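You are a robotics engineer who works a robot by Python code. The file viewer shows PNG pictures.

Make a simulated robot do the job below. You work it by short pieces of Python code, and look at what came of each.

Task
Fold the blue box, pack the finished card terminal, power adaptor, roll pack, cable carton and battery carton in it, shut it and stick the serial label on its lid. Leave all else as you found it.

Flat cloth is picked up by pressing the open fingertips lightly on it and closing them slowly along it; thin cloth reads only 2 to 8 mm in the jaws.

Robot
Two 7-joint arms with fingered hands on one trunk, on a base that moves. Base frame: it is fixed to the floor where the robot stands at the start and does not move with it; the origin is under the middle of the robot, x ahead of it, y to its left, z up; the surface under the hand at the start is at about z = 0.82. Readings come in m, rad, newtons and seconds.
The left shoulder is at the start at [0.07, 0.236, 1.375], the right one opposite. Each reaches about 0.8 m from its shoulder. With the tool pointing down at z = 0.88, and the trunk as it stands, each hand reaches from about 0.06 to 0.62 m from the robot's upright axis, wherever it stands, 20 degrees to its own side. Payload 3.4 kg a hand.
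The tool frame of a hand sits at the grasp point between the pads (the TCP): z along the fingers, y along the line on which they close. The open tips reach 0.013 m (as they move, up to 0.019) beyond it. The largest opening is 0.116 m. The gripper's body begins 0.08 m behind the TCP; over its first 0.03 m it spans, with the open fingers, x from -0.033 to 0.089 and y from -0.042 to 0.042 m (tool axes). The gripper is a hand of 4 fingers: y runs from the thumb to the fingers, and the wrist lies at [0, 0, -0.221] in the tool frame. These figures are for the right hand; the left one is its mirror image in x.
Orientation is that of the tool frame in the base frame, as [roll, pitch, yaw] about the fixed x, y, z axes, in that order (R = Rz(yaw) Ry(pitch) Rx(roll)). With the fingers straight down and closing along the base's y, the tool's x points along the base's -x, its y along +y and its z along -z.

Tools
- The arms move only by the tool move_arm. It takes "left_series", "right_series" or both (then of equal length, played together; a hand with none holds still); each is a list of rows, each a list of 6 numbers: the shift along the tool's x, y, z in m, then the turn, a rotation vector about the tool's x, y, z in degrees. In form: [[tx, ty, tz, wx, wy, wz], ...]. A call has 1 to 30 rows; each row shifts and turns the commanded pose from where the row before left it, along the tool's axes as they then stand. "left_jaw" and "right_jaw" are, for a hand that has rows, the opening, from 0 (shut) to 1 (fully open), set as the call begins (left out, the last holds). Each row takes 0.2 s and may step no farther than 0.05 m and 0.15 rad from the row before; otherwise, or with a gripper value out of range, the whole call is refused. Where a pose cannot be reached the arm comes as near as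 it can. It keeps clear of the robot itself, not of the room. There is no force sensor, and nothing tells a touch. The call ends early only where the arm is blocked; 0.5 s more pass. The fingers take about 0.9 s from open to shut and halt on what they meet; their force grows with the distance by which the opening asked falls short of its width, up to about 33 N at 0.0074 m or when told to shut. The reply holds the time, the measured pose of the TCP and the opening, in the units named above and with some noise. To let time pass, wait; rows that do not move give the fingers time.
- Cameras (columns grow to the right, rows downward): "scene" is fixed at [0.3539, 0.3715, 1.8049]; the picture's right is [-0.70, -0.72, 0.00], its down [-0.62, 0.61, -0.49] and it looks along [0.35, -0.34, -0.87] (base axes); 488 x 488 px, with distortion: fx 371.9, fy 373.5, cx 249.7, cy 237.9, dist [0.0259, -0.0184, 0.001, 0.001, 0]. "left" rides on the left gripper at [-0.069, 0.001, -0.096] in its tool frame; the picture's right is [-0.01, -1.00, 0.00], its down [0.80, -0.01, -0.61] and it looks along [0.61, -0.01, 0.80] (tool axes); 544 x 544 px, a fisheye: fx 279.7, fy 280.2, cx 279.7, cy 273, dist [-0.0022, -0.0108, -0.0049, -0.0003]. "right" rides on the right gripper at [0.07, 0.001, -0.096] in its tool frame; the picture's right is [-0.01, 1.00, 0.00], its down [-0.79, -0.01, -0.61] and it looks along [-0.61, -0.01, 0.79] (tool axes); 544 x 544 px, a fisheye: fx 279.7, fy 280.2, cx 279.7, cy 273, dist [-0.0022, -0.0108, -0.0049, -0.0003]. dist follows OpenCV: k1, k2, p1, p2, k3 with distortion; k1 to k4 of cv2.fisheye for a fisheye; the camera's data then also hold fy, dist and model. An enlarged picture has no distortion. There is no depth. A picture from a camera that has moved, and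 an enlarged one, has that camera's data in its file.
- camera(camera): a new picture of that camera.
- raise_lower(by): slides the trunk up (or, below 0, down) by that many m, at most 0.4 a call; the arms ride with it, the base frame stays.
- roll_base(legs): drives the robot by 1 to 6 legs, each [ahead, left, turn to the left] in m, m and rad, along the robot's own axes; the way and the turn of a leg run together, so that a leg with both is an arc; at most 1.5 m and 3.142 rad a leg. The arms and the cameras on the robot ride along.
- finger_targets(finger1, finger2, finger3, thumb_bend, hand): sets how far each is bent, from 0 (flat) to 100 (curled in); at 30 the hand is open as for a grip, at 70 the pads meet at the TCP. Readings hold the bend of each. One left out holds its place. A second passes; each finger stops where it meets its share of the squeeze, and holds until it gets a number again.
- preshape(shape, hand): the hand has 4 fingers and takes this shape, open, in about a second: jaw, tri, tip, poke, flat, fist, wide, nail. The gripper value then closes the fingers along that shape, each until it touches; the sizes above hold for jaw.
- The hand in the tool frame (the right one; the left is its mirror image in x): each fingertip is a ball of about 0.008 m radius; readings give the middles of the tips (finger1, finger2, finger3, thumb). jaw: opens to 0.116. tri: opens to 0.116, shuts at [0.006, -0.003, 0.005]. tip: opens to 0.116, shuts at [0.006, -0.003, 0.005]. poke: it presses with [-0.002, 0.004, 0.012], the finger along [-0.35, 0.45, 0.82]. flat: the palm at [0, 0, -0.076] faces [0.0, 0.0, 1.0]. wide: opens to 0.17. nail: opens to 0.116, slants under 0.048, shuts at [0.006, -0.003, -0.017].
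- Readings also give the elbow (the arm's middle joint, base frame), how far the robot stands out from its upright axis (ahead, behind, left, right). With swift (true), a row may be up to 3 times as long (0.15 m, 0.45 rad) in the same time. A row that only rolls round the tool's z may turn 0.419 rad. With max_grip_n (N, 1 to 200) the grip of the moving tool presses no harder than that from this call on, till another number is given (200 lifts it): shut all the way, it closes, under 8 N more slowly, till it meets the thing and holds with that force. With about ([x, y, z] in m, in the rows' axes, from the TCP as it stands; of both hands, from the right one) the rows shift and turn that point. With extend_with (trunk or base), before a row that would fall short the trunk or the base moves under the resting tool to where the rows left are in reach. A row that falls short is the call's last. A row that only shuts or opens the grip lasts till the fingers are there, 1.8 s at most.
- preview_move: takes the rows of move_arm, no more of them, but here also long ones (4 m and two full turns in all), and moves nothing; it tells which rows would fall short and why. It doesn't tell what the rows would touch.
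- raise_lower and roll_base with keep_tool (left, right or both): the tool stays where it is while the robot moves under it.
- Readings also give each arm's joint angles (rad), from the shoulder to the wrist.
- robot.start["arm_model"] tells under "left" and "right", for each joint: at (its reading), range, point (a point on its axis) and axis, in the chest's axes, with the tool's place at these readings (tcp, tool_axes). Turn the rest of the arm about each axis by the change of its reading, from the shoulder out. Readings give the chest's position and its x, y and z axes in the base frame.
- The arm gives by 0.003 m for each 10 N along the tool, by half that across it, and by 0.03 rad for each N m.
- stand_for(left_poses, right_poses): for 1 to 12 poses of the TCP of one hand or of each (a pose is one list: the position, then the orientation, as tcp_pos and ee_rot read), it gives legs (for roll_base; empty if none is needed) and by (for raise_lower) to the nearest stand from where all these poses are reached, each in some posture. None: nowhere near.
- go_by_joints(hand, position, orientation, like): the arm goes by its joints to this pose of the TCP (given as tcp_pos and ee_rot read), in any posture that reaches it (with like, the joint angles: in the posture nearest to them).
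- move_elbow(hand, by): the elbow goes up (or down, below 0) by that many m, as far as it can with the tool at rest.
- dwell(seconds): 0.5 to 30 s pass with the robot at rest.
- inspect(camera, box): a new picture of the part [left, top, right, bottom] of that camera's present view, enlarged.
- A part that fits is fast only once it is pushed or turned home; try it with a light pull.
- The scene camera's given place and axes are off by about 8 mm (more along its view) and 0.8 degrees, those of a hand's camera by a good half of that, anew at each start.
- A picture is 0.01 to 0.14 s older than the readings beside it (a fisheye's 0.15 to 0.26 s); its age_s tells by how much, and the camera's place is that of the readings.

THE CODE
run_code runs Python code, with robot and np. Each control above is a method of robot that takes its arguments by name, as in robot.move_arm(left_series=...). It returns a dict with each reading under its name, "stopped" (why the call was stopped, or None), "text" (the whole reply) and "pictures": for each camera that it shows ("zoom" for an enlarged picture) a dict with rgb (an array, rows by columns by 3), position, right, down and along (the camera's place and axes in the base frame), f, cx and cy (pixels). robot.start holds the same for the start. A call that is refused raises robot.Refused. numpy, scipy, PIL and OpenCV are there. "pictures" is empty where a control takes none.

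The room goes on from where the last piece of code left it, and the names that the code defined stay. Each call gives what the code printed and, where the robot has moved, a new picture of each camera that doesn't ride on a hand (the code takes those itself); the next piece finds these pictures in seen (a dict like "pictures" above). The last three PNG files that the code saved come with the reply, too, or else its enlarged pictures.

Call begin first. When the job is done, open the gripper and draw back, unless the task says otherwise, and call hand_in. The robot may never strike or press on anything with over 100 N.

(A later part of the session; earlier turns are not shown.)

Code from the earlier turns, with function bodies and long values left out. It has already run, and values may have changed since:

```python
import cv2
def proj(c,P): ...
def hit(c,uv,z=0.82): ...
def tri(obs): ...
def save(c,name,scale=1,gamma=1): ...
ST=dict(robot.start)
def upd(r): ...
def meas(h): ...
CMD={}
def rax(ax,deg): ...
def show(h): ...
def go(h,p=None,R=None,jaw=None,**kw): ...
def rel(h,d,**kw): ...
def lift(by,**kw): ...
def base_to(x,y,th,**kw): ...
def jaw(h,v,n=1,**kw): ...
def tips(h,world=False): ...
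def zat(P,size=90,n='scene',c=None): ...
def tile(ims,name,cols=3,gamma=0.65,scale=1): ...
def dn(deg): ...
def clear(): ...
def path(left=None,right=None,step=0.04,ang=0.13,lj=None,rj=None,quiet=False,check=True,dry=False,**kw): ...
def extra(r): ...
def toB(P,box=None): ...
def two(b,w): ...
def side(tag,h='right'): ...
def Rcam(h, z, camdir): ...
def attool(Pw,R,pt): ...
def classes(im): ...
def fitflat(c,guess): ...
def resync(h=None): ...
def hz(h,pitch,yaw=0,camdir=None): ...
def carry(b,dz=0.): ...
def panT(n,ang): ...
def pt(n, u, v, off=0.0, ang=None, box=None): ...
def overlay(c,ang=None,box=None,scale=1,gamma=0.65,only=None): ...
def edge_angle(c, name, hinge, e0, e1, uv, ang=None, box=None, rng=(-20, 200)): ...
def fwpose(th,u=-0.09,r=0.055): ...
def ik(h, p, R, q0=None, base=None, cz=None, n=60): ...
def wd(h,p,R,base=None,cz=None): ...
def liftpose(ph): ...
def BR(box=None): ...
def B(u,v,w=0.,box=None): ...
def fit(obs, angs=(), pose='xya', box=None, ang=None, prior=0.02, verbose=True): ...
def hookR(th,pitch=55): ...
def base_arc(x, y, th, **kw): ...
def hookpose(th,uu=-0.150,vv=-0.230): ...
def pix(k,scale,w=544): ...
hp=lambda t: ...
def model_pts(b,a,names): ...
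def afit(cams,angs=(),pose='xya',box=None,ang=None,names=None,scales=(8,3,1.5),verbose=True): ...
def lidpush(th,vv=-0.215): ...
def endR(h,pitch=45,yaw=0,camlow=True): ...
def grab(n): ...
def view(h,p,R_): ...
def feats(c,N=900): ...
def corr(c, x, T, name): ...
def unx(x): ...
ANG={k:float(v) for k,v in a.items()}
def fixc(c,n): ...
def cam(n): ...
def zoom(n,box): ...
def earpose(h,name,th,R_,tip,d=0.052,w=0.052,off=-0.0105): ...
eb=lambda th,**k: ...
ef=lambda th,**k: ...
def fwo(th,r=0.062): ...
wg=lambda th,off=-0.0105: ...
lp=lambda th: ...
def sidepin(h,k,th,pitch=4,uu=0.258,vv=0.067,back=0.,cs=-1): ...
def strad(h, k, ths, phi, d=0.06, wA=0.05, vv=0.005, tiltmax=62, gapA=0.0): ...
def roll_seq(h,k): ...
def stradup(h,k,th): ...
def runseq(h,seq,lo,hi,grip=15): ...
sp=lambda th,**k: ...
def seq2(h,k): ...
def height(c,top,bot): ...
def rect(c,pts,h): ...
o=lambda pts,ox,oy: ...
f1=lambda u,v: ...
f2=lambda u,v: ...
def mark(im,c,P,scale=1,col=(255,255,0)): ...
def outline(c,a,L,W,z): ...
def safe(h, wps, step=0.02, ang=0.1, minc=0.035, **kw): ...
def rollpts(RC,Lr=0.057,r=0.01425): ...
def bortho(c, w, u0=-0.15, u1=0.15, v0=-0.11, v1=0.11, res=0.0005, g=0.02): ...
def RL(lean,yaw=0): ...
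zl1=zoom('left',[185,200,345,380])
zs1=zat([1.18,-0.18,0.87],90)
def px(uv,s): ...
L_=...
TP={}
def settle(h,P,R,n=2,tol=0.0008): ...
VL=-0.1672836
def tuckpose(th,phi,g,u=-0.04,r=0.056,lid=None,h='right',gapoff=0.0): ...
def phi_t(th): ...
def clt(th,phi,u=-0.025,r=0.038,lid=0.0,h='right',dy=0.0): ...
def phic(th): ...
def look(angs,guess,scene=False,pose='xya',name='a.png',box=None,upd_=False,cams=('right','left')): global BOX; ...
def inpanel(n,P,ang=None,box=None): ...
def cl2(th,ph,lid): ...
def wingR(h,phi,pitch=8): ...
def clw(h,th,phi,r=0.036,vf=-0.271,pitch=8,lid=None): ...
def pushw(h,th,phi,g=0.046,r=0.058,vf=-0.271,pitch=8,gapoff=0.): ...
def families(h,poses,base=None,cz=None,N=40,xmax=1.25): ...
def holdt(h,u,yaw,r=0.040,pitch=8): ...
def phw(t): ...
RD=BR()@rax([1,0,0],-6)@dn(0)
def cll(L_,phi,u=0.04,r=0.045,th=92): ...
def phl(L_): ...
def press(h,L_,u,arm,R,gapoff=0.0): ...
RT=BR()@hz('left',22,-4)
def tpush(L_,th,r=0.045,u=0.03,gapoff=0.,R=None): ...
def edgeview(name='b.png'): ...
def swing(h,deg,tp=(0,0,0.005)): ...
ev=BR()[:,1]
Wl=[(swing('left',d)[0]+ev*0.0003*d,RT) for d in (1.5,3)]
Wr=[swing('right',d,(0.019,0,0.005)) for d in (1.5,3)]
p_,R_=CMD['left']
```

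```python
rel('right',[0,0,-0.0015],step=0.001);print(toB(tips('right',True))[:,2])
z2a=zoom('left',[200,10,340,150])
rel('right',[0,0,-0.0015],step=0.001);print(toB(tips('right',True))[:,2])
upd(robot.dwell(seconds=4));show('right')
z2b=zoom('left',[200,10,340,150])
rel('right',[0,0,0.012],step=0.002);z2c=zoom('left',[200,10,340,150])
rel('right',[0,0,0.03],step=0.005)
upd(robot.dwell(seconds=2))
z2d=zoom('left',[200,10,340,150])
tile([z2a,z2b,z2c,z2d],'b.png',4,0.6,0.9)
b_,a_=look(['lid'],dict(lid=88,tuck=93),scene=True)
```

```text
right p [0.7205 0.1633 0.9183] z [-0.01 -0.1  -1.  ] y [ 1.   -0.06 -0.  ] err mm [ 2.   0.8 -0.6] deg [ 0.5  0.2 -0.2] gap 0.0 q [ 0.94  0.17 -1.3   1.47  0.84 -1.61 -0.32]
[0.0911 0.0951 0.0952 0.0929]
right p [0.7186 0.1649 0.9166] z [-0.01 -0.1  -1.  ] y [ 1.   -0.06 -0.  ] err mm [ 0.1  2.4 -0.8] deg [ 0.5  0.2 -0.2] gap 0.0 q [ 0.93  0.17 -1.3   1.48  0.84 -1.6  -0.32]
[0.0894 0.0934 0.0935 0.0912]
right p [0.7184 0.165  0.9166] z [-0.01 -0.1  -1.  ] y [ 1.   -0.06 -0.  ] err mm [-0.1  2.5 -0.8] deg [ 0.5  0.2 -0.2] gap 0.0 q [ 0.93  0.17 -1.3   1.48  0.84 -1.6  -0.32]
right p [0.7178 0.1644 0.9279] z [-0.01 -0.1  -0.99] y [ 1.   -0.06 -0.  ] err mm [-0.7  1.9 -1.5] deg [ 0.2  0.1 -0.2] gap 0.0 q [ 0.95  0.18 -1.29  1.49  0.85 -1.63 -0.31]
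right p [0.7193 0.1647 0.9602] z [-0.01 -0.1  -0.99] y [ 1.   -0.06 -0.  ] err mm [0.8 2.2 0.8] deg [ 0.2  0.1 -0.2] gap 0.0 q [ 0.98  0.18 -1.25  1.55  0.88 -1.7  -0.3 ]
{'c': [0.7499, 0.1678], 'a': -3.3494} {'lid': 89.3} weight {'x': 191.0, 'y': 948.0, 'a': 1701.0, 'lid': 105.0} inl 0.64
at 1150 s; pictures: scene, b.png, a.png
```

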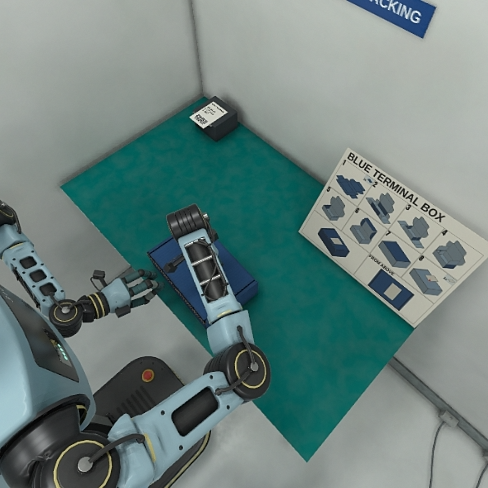

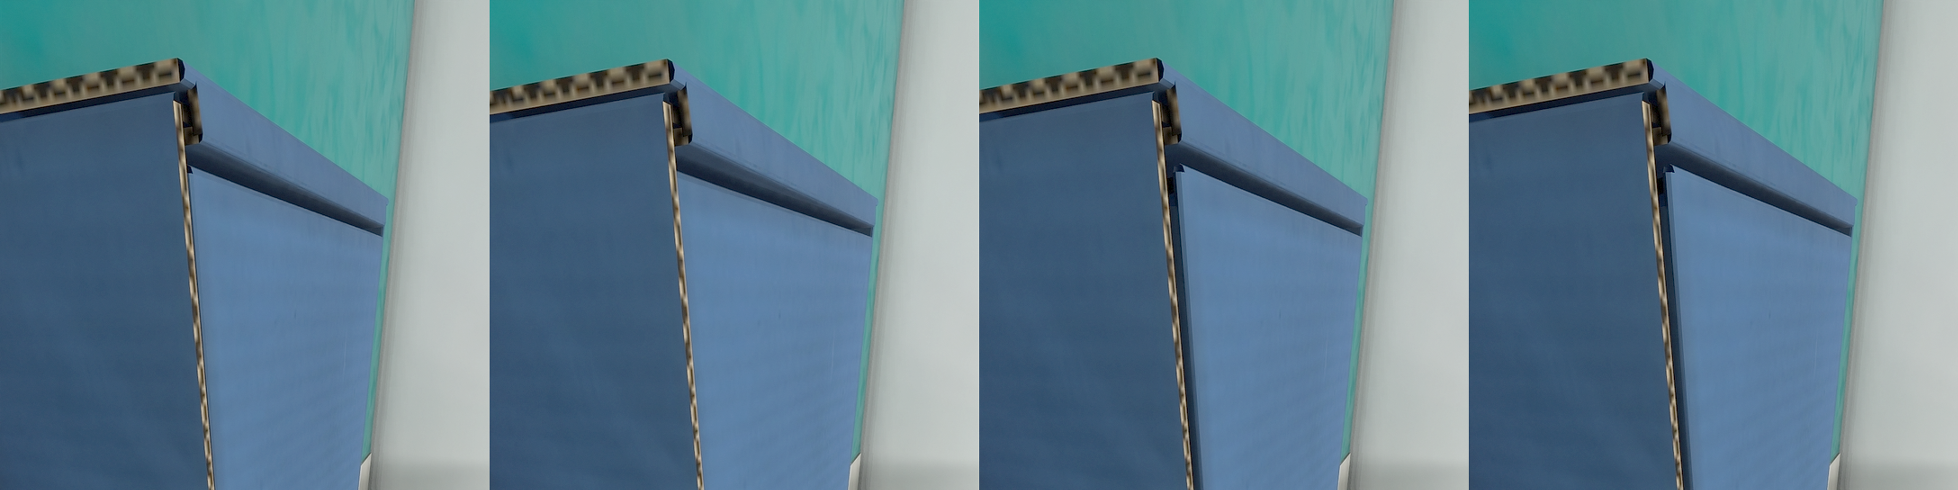

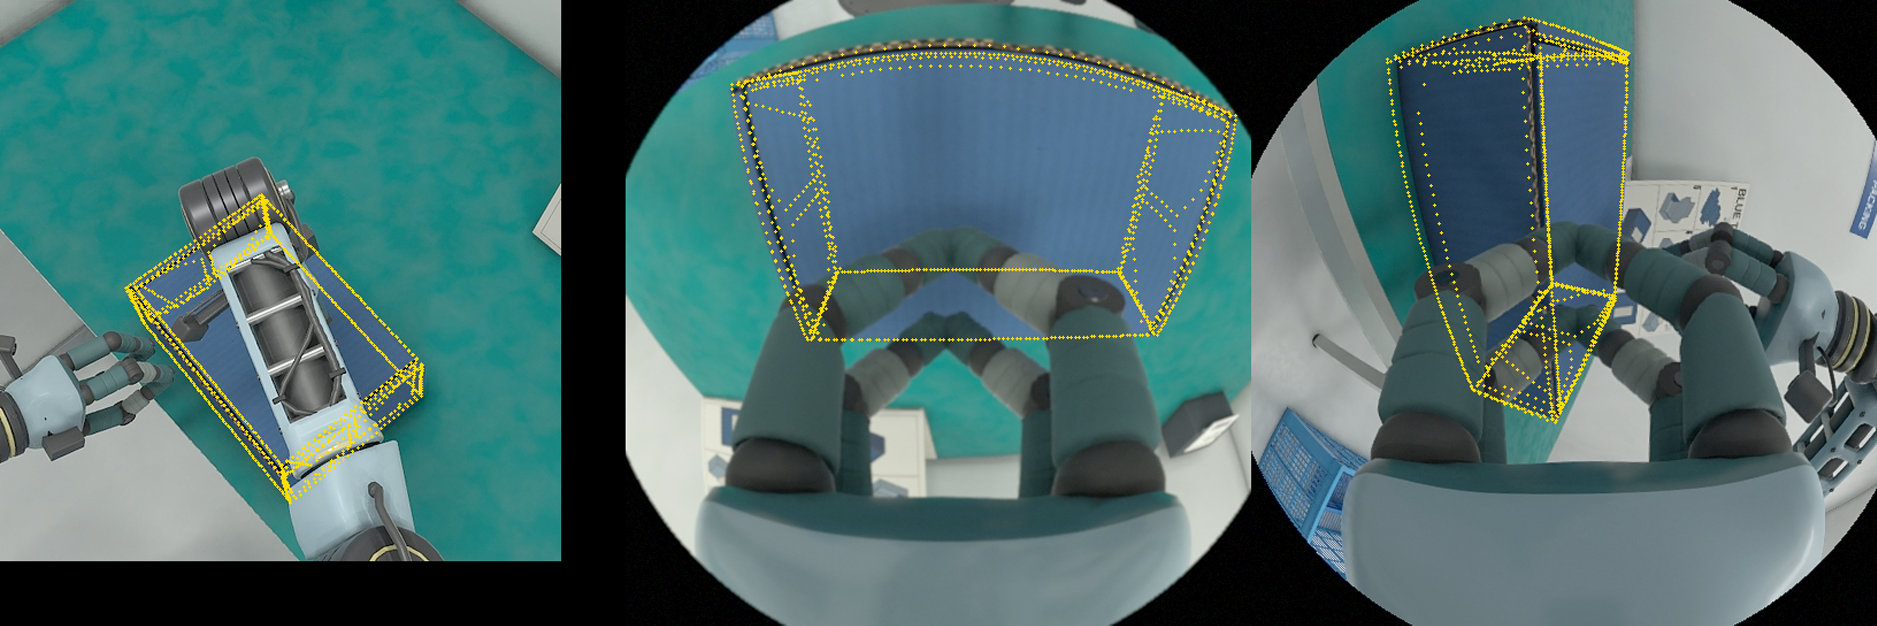

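```python
BOX=dict(c=np.array([0.7495,0.1672]),a=-3.45);ANG.update(lid=90.5,tuck=92,bw=89.5)
path(right=[(B(-0.03,0.0,0.18),RD),(np.array([0.42,0.20,1.06]),dn(0)),(np.array([0.27,0.33,1.08]),dn(0))],step=0.04)
Rl=hz('left',8,0);Pl=np.array([1.1815,-0.186,0.894])
for base,cz in [((0.72,0.51,-np.pi/2),1.18),((0.76,0.52,-np.pi/2),1.18),((0.76,0.52,-np.pi/2),1.22)]:
    print(base,cz,wd('left',Pl,Rl,base,cz),ik('left',Pl,Rl,None,base,cz))
path(left=[(B(0.05,0.10,0.15),RT),(np.array([0.93,0.16,0.99]),hz('left',15,0)),(np.array([1.08,0.06,1.0]),hz('left',12,0))],dry=True)
zf=zat(B(0,0,0.05),140);save(zf['rgb'],'a.png',1.8,0.6)
```

```text
right p [0.2727 0.3292 1.078 ] z [ 0.    0.01 -1.  ] y [ 1.   -0.01  0.  ] err mm [ 2.7 -0.8 -2. ] deg [ 0.3 -0.1 -0.5] gap 0.0 q [ 0.85  2.07 -1.    2.3   1.76 -1.3  -1.26]
(0.72, 0.51, -1.5707963267948966) 1.18 0.533 (array([ 0.8063,  0.9485, -1.2007,  1.012 , -1.69  , -0.3124, -0.098 ]), np.float64(7.094902802424512e-05), array([1.1625, 0.3045, 1.0627]))
(0.76, 0.52, -1.5707963267948966) 1.18 0.525 (array([ 0.7784,  0.8966, -1.1389,  1.0779, -1.3973, -0.2987, -0.4578]), np.float64(0.00018007477036009487), array([1.1933, 0.3097, 1.053 ]))
(0.76, 0.52, -1.5707963267948966) 1.22 0.546 (array([ 0.8145,  0.8024, -1.2757,  0.8923, -1.6124, -0.391 , -0.1753]), np.float64(0.00019266249095181408), array([1.1735, 0.2941, 1.0827]))
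in reach
at 1154 s; pictures: scene, a.png
```

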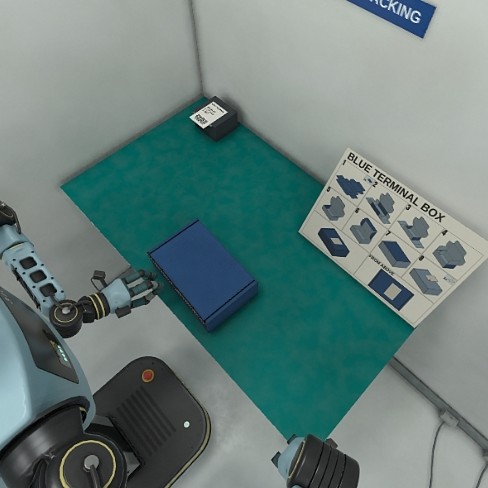

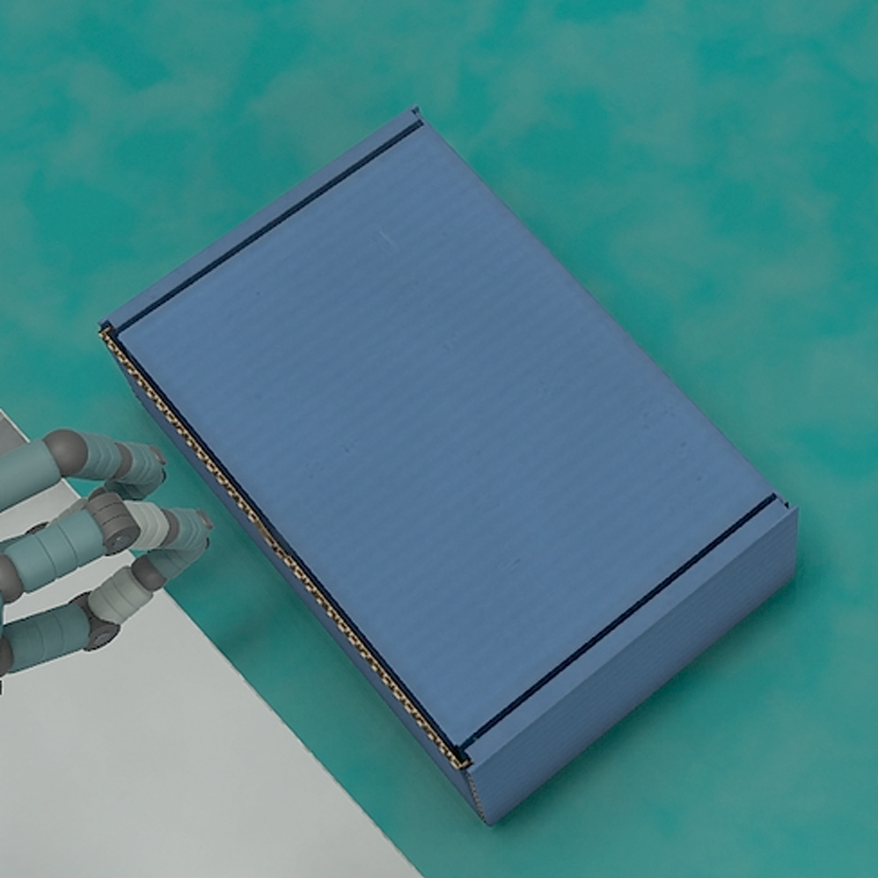

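```python
zb=zoom('scene',[360,255,425,320]);zb2=zoom('scene',[312,215,362,265])
tile([zb,zb2],'a.png',2,0.8,1.8)
path(left=[(B(0.05,0.10,0.15),RT),(np.array([0.93,0.16,0.99]),hz('left',15,0)),(np.array([1.10,0.04,1.02]),hz('left',10,0))],step=0.035,lj=0.25)
print(ST['left_elbow'],ST['stands out'])
```

```text
left p [1.1009 0.0388 1.0192] z [-0.   -0.99 -0.17] y [ 0.    0.17 -0.99] err mm [ 0.9 -1.2 -0.8] deg [-0.1  0.  -0.1] gap 0.0278 q [ 0.59  1.35 -1.24  1.78 -0.95 -0.6  -0.8 ]
[1.2007, 0.4922, 1.2279] [0.599, 0.263, 0.561, 0.554]
at 1158 s; pictures: scene, a.png
```

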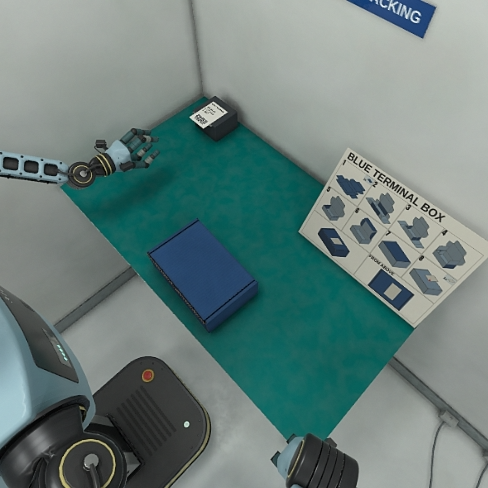

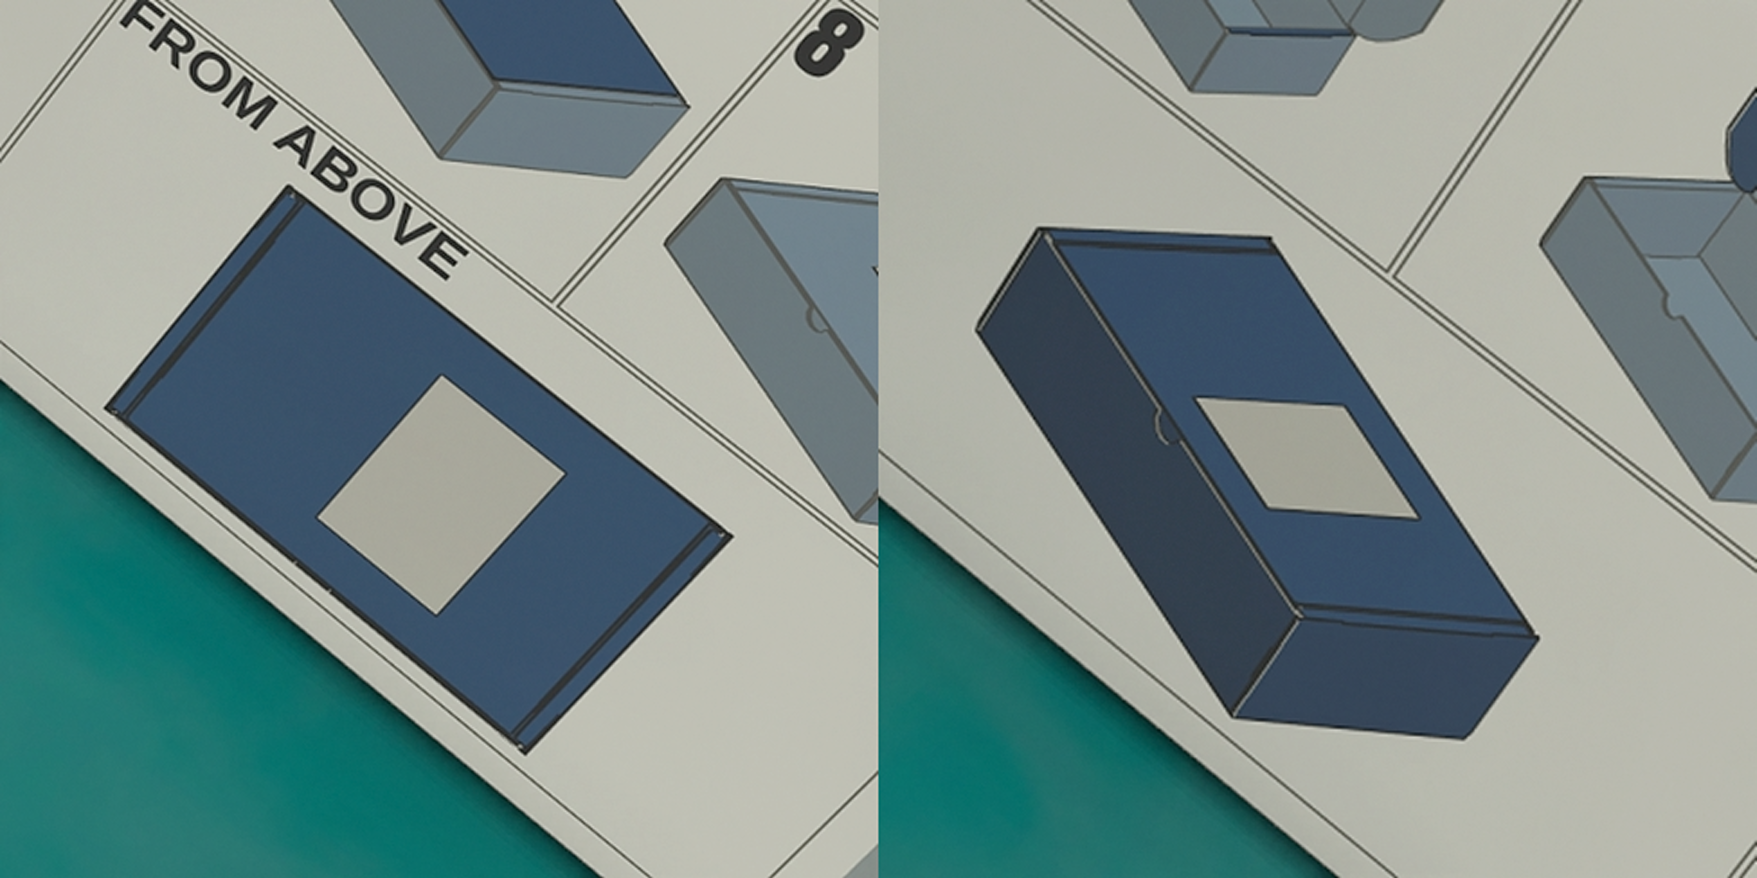

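```python
H_=cv2.getPerspectiveTransform(np.float32([(289,185),(733,536),(526,754),(105,408)]),np.float32([(133.5,-88.5),(-133.5,-88.5),(-133.5,88.5),(133.5,88.5)]))
LB=cv2.perspectiveTransform(np.float32([[(442,374),(567,473),(436,615),(316,517)]]),H_)[0];print(LB,LB.mean(0))
base_to(0.72,0.51,-np.pi/2)
lift(1.19-ST['chest position'][2]);resync()
show('left');show('right');print(clear(),ST['left_elbow'])
safe('left',[(Pl+[0,0.06,0.012],Rl)])
cl=cam('left');zs=zat([1.18,-0.18,0.89],70)
tile([cl,zs],'a.png',2,0.8,1.5)
```

```text
[[ 17.9275 -57.2612]
 [-57.4139 -57.4985]
 [-56.865   57.5861]
 [ 18.1912  57.5753]] [-19.54     0.1004]
base [0.7184, 0.5072, -1.566] stopped None out [0.598, 0.263, 0.561, 0.554]
chest [0.7208, 0.5058, 1.1906] None [-0.698, 0.242]
left p [ 1.1206 -0.0701  0.9164] z [ 0.   -0.99 -0.17] y [-0.    0.17 -0.99] err mm [0. 0. 0.] deg [0. 0. 0.] gap 0.0278 q [ 0.59  1.35 -1.23  1.78 -0.95 -0.6  -0.8 ]
right p [0.2945 0.2198 0.9765] z [ 0.  0. -1.] y [ 1. -0.  0.] err mm [0. 0. 0.] deg [0. 0. 0.] gap 0.0 q [ 0.86  2.07 -1.01  2.3   1.76 -1.3  -1.26]
0.081 [1.2208, 0.3846, 1.1239]
left p [ 1.1831 -0.1261  0.9047] z [-0.   -0.99 -0.14] y [-0.    0.14 -0.99] err mm [ 1.6 -0.1 -1.3] deg [ 0.1  0.1 -0.2] gap 0.0278 q [ 0.64  1.19 -1.18  1.38 -1.38 -0.42 -0.37]
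clear 0.086 elbow [1.2007, 0.3544, 1.0979]
at 1165 s; pictures: scene, a.png
```

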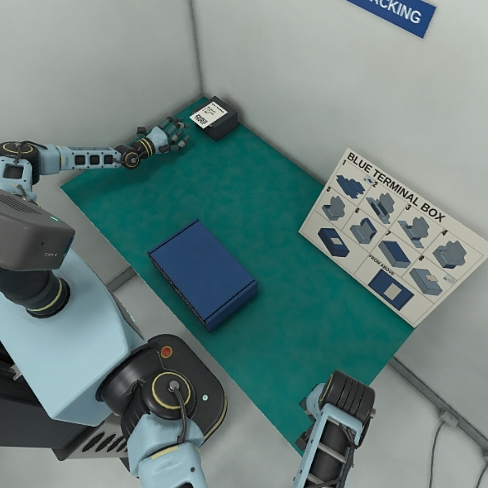

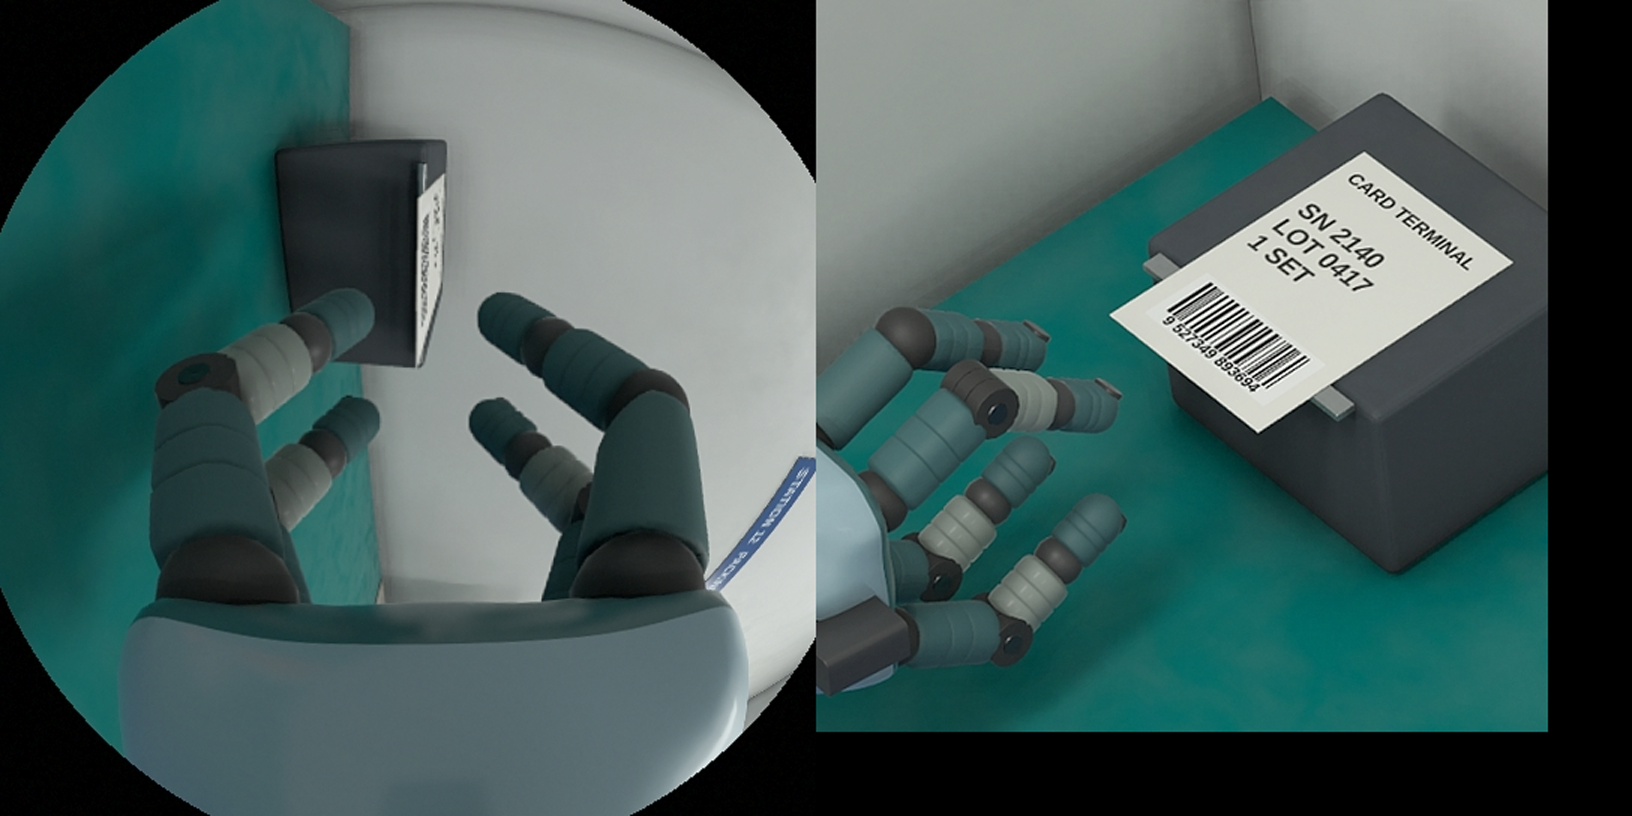

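```python
zl3=zoom('left',[210,100,360,250]);save(zl3['rgb'],'a.png',1.8,0.8)
print(meas('left')[0],cl['position'])
for k in ['l_near_lo','l_near_hi','l_far_lo','l_far_hi','bar_lo','bar_hi']: print(k,(proj(zl3,TP[k])+0.5)*1.8-0.5)
```

```text
[ 1.1831 -0.1261  0.9047] [ 1.248  -0.0296  0.9155]
l_near_lo [ 429.907  1010.6798]
l_near_hi [437.9479 347.6269]
l_far_lo [526.4239 671.8905]
l_far_hi [550.2267 196.5028]
bar_lo [451.6862 979.4515]
bar_hi [465.8203 170.4257]
at 1165 s; pictures: a.png
```

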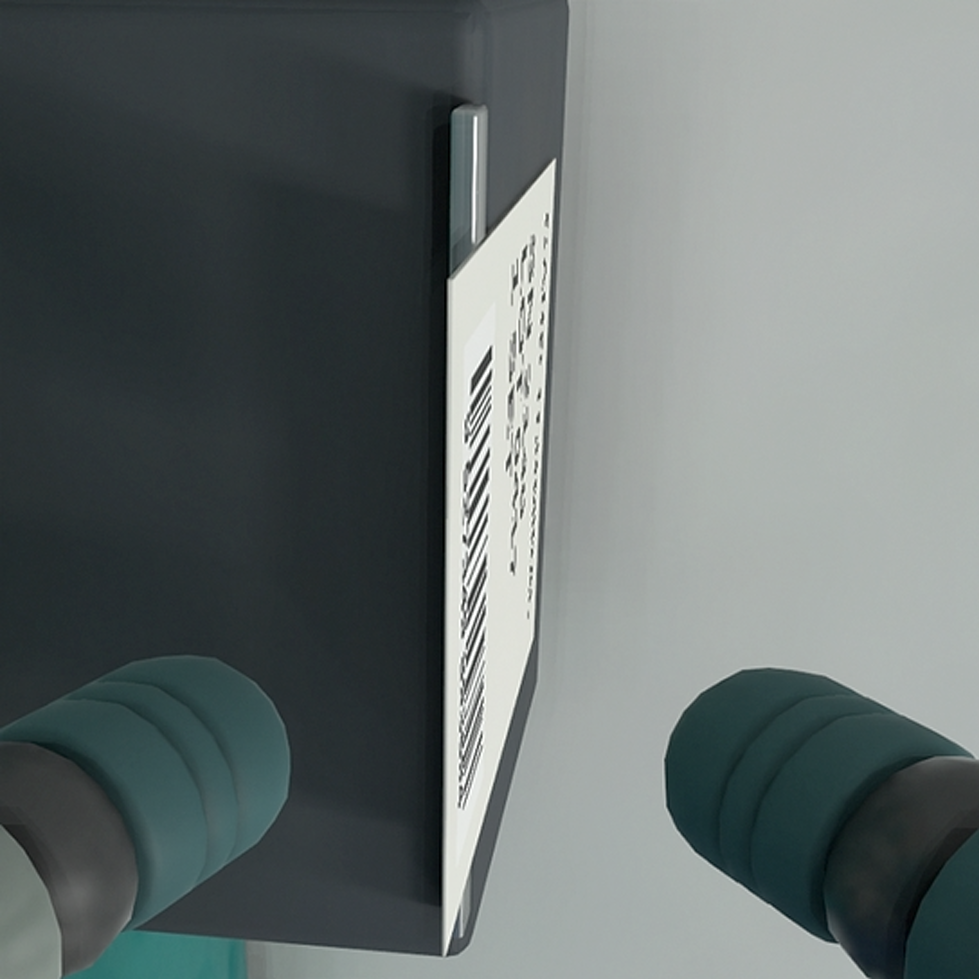

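```python
O3={'l_near_lo':(444,955),'l_near_hi':(449,280),'l_far_lo':(535,636),'l_far_hi':(556,157)}
for k,uv in O3.items():
    a_,b_=L_[k] if isinstance(L_,dict) else (None,None)
    o1=(zl1,px(a_,1.6));os_=(zs1,px(b_,1.8));o3=(zl3,px(uv,1.8))
    for nm,ob in(('hand+hand',[o1,o3]),('close+scene',[o3,os_])):
        P_,e_=tri(ob);print(k,nm,np.round(P_,4),np.round(e_,4))
print([np.round(hit(zl3,px(uv,1.8),z_),4) for uv in list(O3.values())[:2] for z_ in (0.893,0.8945)])
```

```text
l_near_lo hand+hand [ 1.1455 -0.1911  0.8916] [0.0011 0.0011]
l_near_lo close+scene [ 1.1478 -0.1833  0.8906] [0.004 0.004]
l_near_hi hand+hand [ 1.2229 -0.1882  0.8923] [0.0008 0.0008]
l_near_hi close+scene [ 1.2223 -0.1809  0.8915] [0.0033 0.0033]
l_far_lo hand+hand [ 1.1452 -0.3072  0.8922] [0.0009 0.0009]
l_far_lo close+scene [ 1.1471 -0.2958  0.891 ] [0.0039 0.0039]
l_far_hi hand+hand [ 1.2227 -0.3043  0.8927] [0.0006 0.0006]
l_far_hi close+scene [ 1.2217 -0.2939  0.8917] [0.0032 0.0032]
[array([ 1.1478, -0.1885,  0.893 ]), array([ 1.1545, -0.1779,  0.8945]), array([ 1.2234, -0.1878,  0.893 ]), array([ 1.2251, -0.1773,  0.8945])]
at 1165 s; pictures: none, as the robot has not moved
```

```python
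go('left',Pl+[0.0,0.045,0.075],hz('left',22,0),step=0.025)
upd(robot.dwell(seconds=0.5))
cl=cam('left');zl4=zat([1.184,-0.23,0.892],170,'left',cl);save(zl4['rgb'],'a.png',1.8,0.8)
zs=zat([1.18,-0.16,0.92],90);save(zs['rgb'],'b.png',1.8,0.8)
print([np.round((proj(zs,t)+0.5)*1.8-0.5) for t in tips('left',True)])
```

```text
left p [ 1.1811 -0.1414  0.9679] z [-0.   -0.93 -0.38] y [-0.01  0.38 -0.93] err mm [-0.4 -0.4 -1.1] deg [0.1 0.3 0.1] gap 0.028 q [ 1.34  1.32 -1.72  1.53  0.02 -0.21 -1.55]
[array([346., 386.]), array([417., 441.]), array([438., 315.]), array([365., 261.])]
at 1166 s; pictures: scene, a.png, b.png
```

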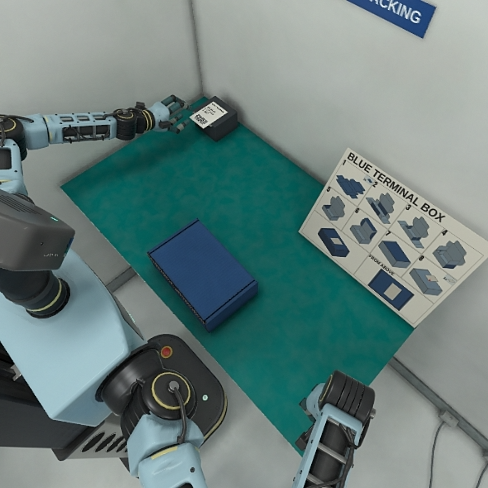

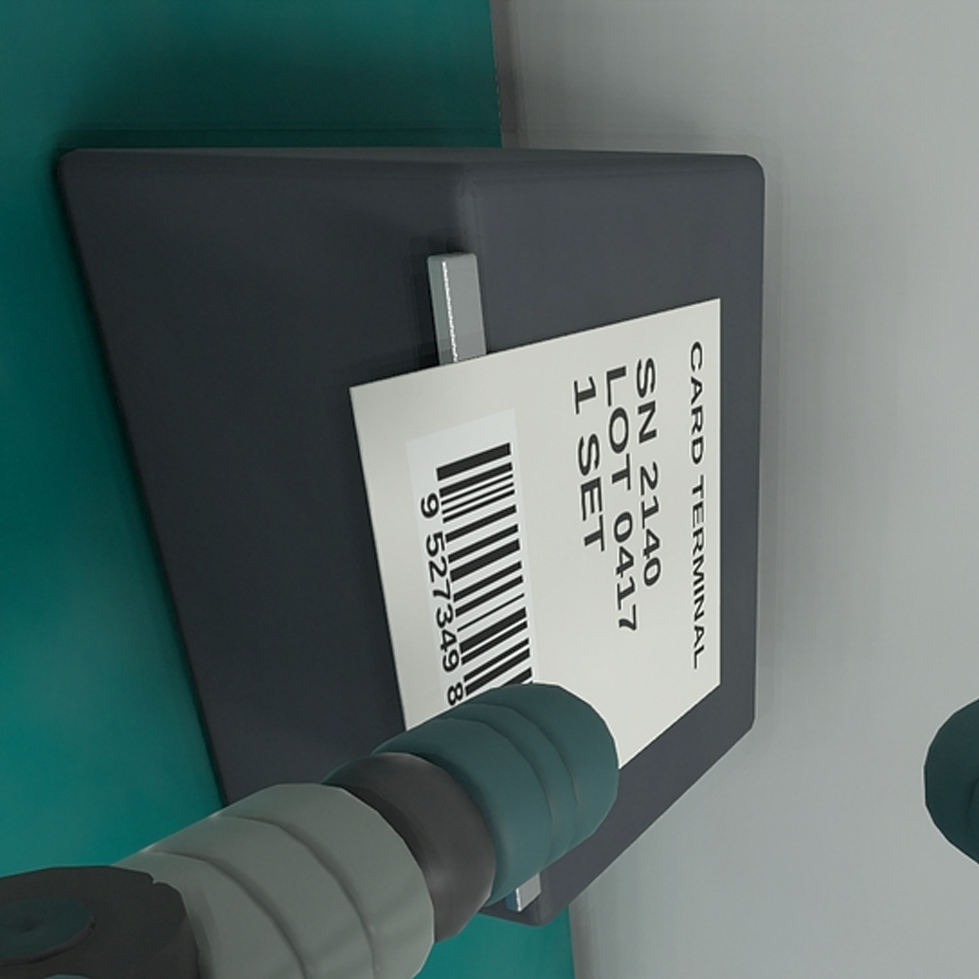

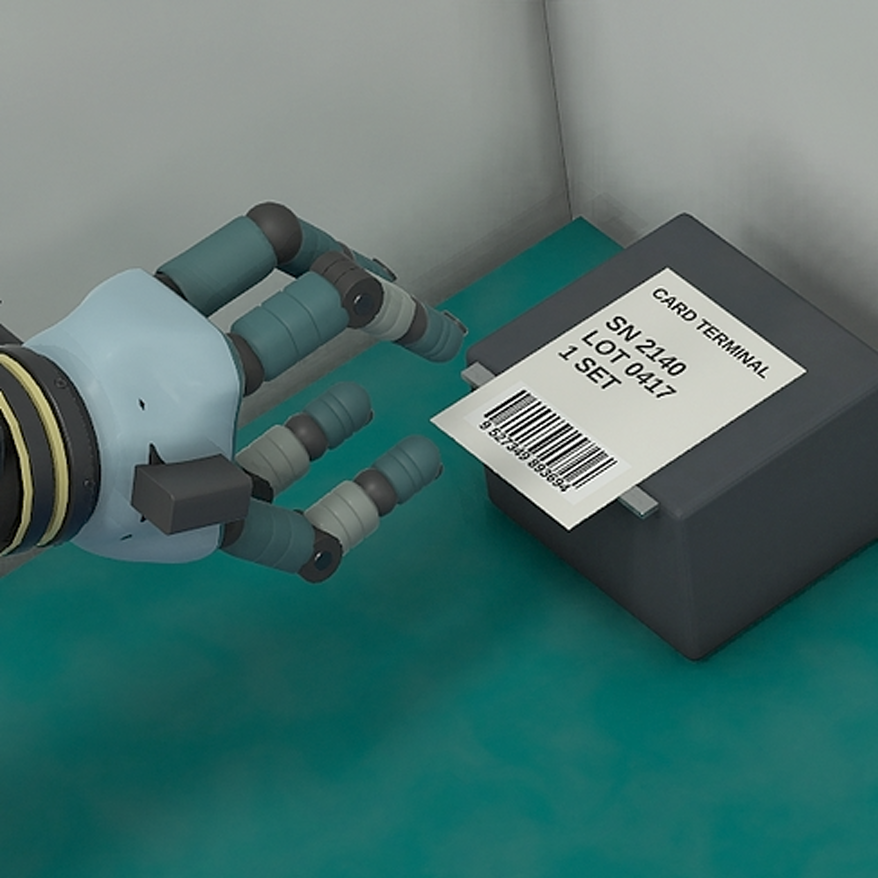

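```python
O4={'l_near_hi':(351,387),'l_far_hi':(720,298),'l_far_lo':(720,684)}
for k,uv in O4.items():
    P_,e_=tri([(zl3,px(O3[k],1.8)),(zl4,px(uv,1.8))]);print(k,np.round(P_,4),np.round(e_,4))
print('bar',tri([(zl3,px((472,108),1.8)),(zl4,px((441,257),1.8))]))
from scipy.optimize import least_squares
def labc(x):
    R=rax([0,0,1],x[3]);w,l=x[4]/2,x[5]
    return {k:np.array(x[:3])+R@np.array(v) for k,v in dict(l_near_lo=(-w,0,0),l_near_hi=(w,0,0),l_far_lo=(-w,-l,0),l_far_hi=(w,-l,0)).items()}
def res(x):
    C=labc(x);r=[proj(zl3,C[k])-px(uv,1.8) for k,uv in O3.items()]+[proj(zl4,C[k])-px(uv,1.8) for k,uv in O4.items()]
    return np.r_[np.concatenate(r),(x[4]-0.0755)*2000,(x[5]-0.115)*2000]
s_=least_squares(res,[1.184,-0.187,0.892,1,0.075,0.115]);print(np.round(s_.x,4),np.round(s_.fun,1));LAB=s_.x
```

```text
l_near_hi [ 1.2226 -0.1852  0.8934] [0.0012 0.0012]
l_far_hi [ 1.2222 -0.2987  0.8936] [0.0013 0.0013]
l_far_lo [ 1.1471 -0.2983  0.8939] [0.0018 0.0018]
bar (array([ 1.2344, -0.2093,  0.8922]), [0.0012406685096615158, 0.0012406664929827012])
[ 1.1857 -0.1861  0.8933 -0.4156  0.0745  0.1141] [-0.5  4.   0.3  4.9 -1.2  2.1 -1.   5.2  1.7 -8.7  1.1 -4.5  0.5 -7.2 -2.1 -1.9]
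at 1166 s; pictures: none, as the robot has not moved
```

```python
Rl=hz('left',6,0.5)
Pl=attool([1.1850,-0.1960,0.8933],Rl,[0,0,0.005])
path(left=[(Pl+[0,0.05,0.02],hz('left',10,0.5)),(Pl+[0,0.03,0.002],Rl)],step=0.02)
settle('left',Pl+[0,0.03,0.002],Rl,1)
rel('left',[0,-0.03,-0.002],step=0.006)
settle('left',Pl,Rl,1)
print(tips('left',True),clear())
cl=cam('left');zl=zoom('left',[190,130,380,320]);zs=zat([1.18,-0.18,0.89],60)
tile([zl,zs],'a.png',2,0.8,1.5)
```

```text
left p [ 1.1854 -0.1619  0.8969] z [ 0.01 -0.99 -0.11] y [ 0.    0.11 -0.99] err mm [ 0.4 -0.9  1.1] deg [ 0.1 -0.1 -0.1] gap 0.028 q [ 0.57  0.99 -0.95  1.15 -1.71 -0.34 -0.2 ]
left p [ 1.1849 -0.1597  0.8966] z [ 0.01 -0.99 -0.11] y [ 0.    0.11 -0.99] err mm [0.3 0.3 1.9] deg [ 0.1 -0.1 -0.1] gap 0.028 q [ 0.57  0.99 -0.95  1.15 -1.7  -0.34 -0.21]
off [-0.1  1.3  0.8]
left p [ 1.186  -0.1914  0.8934] z [ 0.   -0.99 -0.11] y [ 0.    0.11 -0.99] err mm [ 1.4 -1.4  0.7] deg [ 0.1 -0.2 -0.3] gap 0.028 q [ 0.72  0.89 -1.07  0.95 -1.88 -0.34  0.  ]
left p [ 1.1841 -0.1898  0.8934] z [ 0.01 -0.99 -0.11] y [ 0.    0.11 -0.99] err mm [ 0.5 -0.1  0. ] deg [ 0.1 -0.1 -0.2] gap 0.028 q [ 0.72  0.89 -1.06  0.96 -1.87 -0.34 -0.02]
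off [-0.9  1.2 -0.4]
[[ 1.2028 -0.1923  0.8704]
 [ 1.1646 -0.1922  0.8713]
 [ 1.1651 -0.1972  0.916 ]
 [ 1.2024 -0.1967  0.9156]] 0.087
at 1173 s; pictures: scene, a.png
```

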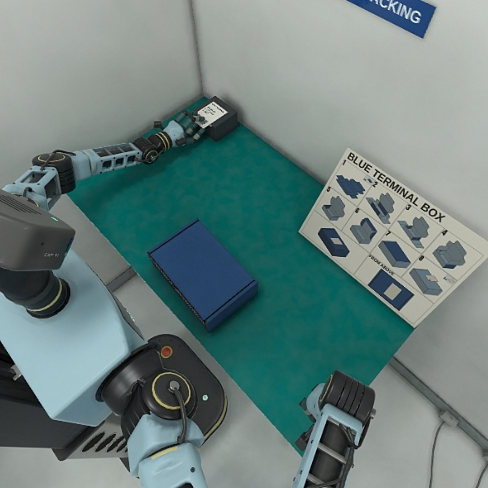

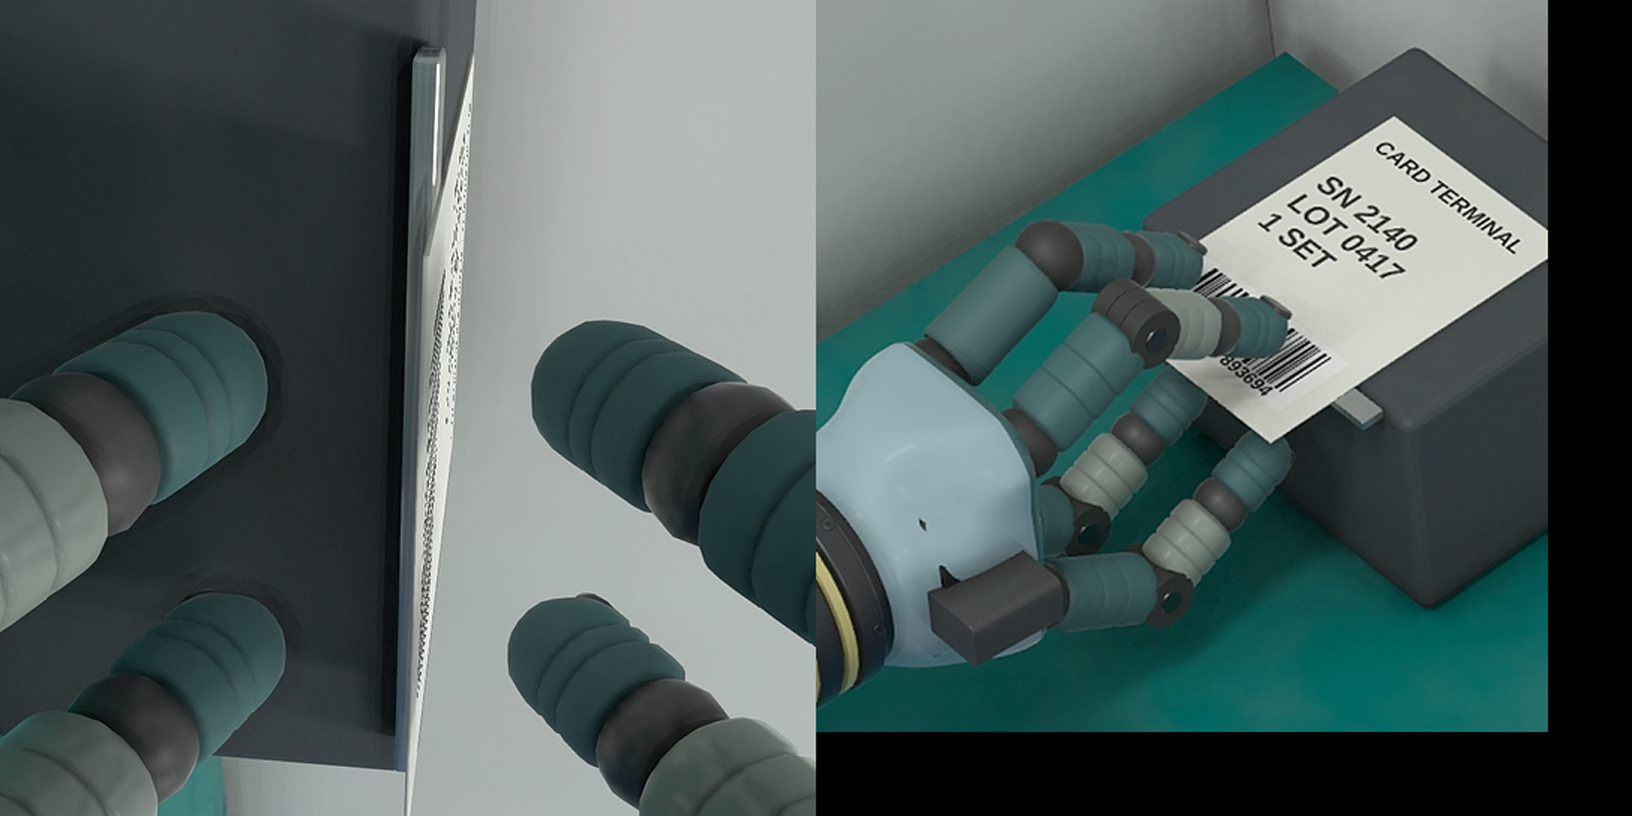

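```python
rel('left',[0.0005,-0.0015,0.0023],step=0.003)
zl=zoom('left',[190,130,380,320])
jaw('left',0.08,2,max_grip_n=15)
zl_b=zoom('left',[190,130,380,320])
jaw('left',0.0,1,max_grip_n=15);jaw('left',0.0,2)
show('left');print(tips('left'))
zl_c=zoom('left',[190,130,380,320]);zs=zat([1.18,-0.20,0.89],60)
tile([zl,zl_b,zl_c,zs],'a.png',4,0.8,0.9)
```

```text
left p [ 1.184  -0.1905  0.8954] z [ 0.01 -0.99 -0.11] y [ 0.    0.11 -0.99] err mm [-0.1  0.7 -0.3] deg [ 0.1 -0.1 -0.2] gap 0.028 q [ 0.73  0.89 -1.06  0.95 -1.87 -0.33 -0.01]
left p [ 1.1841 -0.191   0.8957] z [ 0.01 -0.99 -0.1 ] y [ 0.    0.1  -0.99] err mm [0.  0.2 0. ] deg [-0.  -0.1 -0.2] gap 0.0001 q [ 0.73  0.89 -1.06  0.95 -1.87 -0.34 -0.01]
[[-0.0188  0.0046  0.0036]
 [ 0.0192  0.0055  0.0038]
 [ 0.0185 -0.0059  0.004 ]
 [-0.0184 -0.0052  0.0042]]
at 1176 s; pictures: scene, a.png
```

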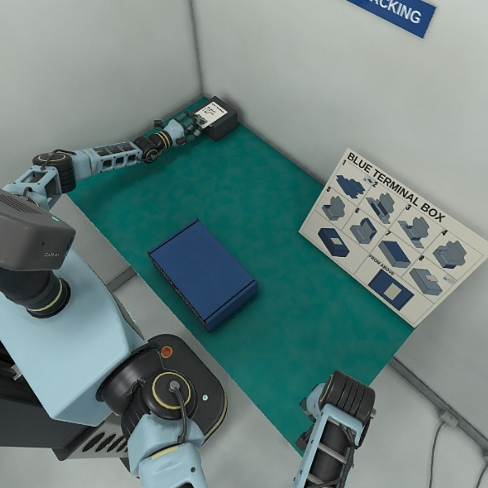

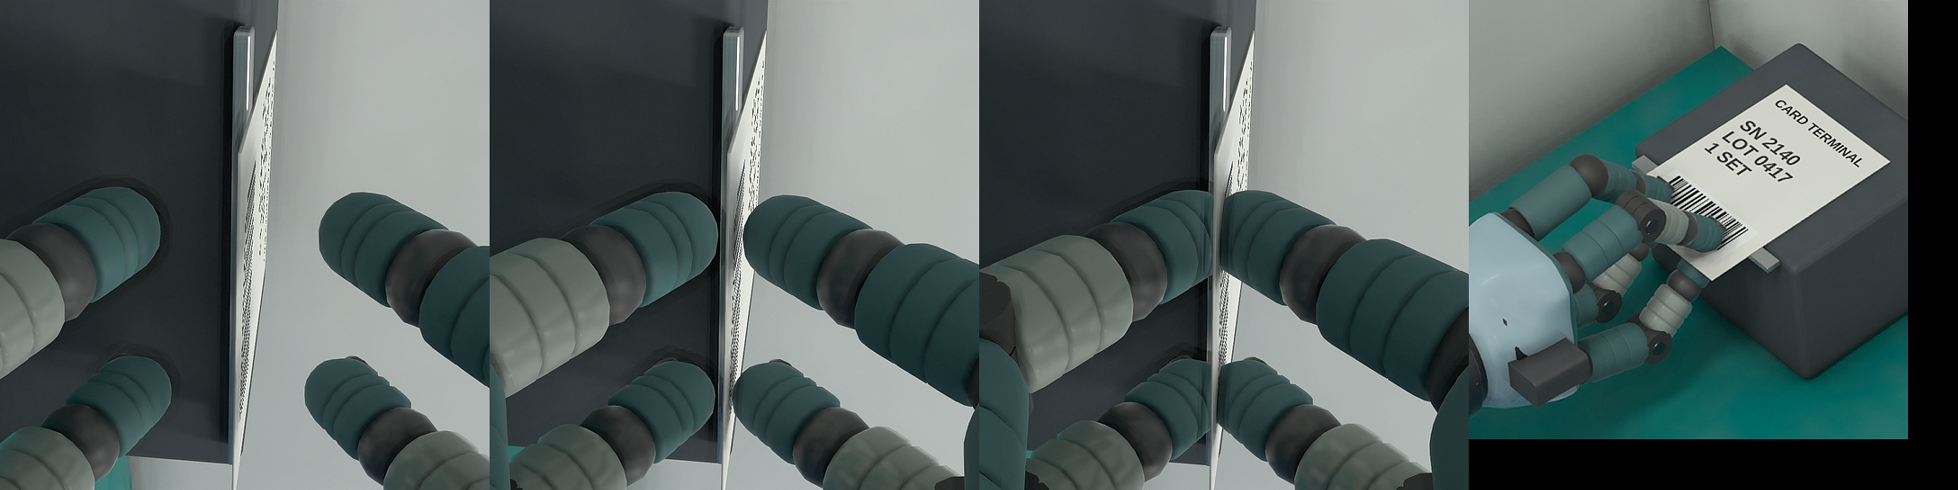

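```python
Pg=meas('left')[0]
rel('left',[0,0.001,0.004],step=0.0015)
zl_a=zoom('left',[190,100,380,290]);zs_a=zat([1.18,-0.20,0.89],60)
rel('left',[0,0.002,0.008],step=0.002)
zl_b=zoom('left',[190,100,380,290]);zs_b=zat([1.18,-0.20,0.89],60)
tile([zl_a,zs_a,zl_b,zs_b],'a.png',4,0.8,0.9);print(tips('left'))
```

```text
left p [ 1.1839 -0.1908  0.8982] z [ 0.01 -0.99 -0.11] y [ 0.    0.11 -0.99] err mm [-0.2 -0.6 -1.5] deg [ 0.1 -0.1 -0.2] gap 0.0001 q [ 0.71  0.9  -1.04  0.98 -1.85 -0.32 -0.04]
left p [ 1.1848 -0.1896  0.9078] z [ 0.01 -0.99 -0.11] y [ 0.    0.11 -0.99] err mm [ 0.7 -1.4  0.1] deg [ 0.1 -0.1 -0.2] gap 0.0001 q [ 0.7   0.92 -1.01  1.02 -1.82 -0.3  -0.08]
[[-0.0188  0.0046  0.0036]
 [ 0.0192  0.0055  0.0038]
 [ 0.0189 -0.0059  0.0031]
 [-0.0178 -0.005   0.0045]]
at 1179 s; pictures: scene, a.png
```

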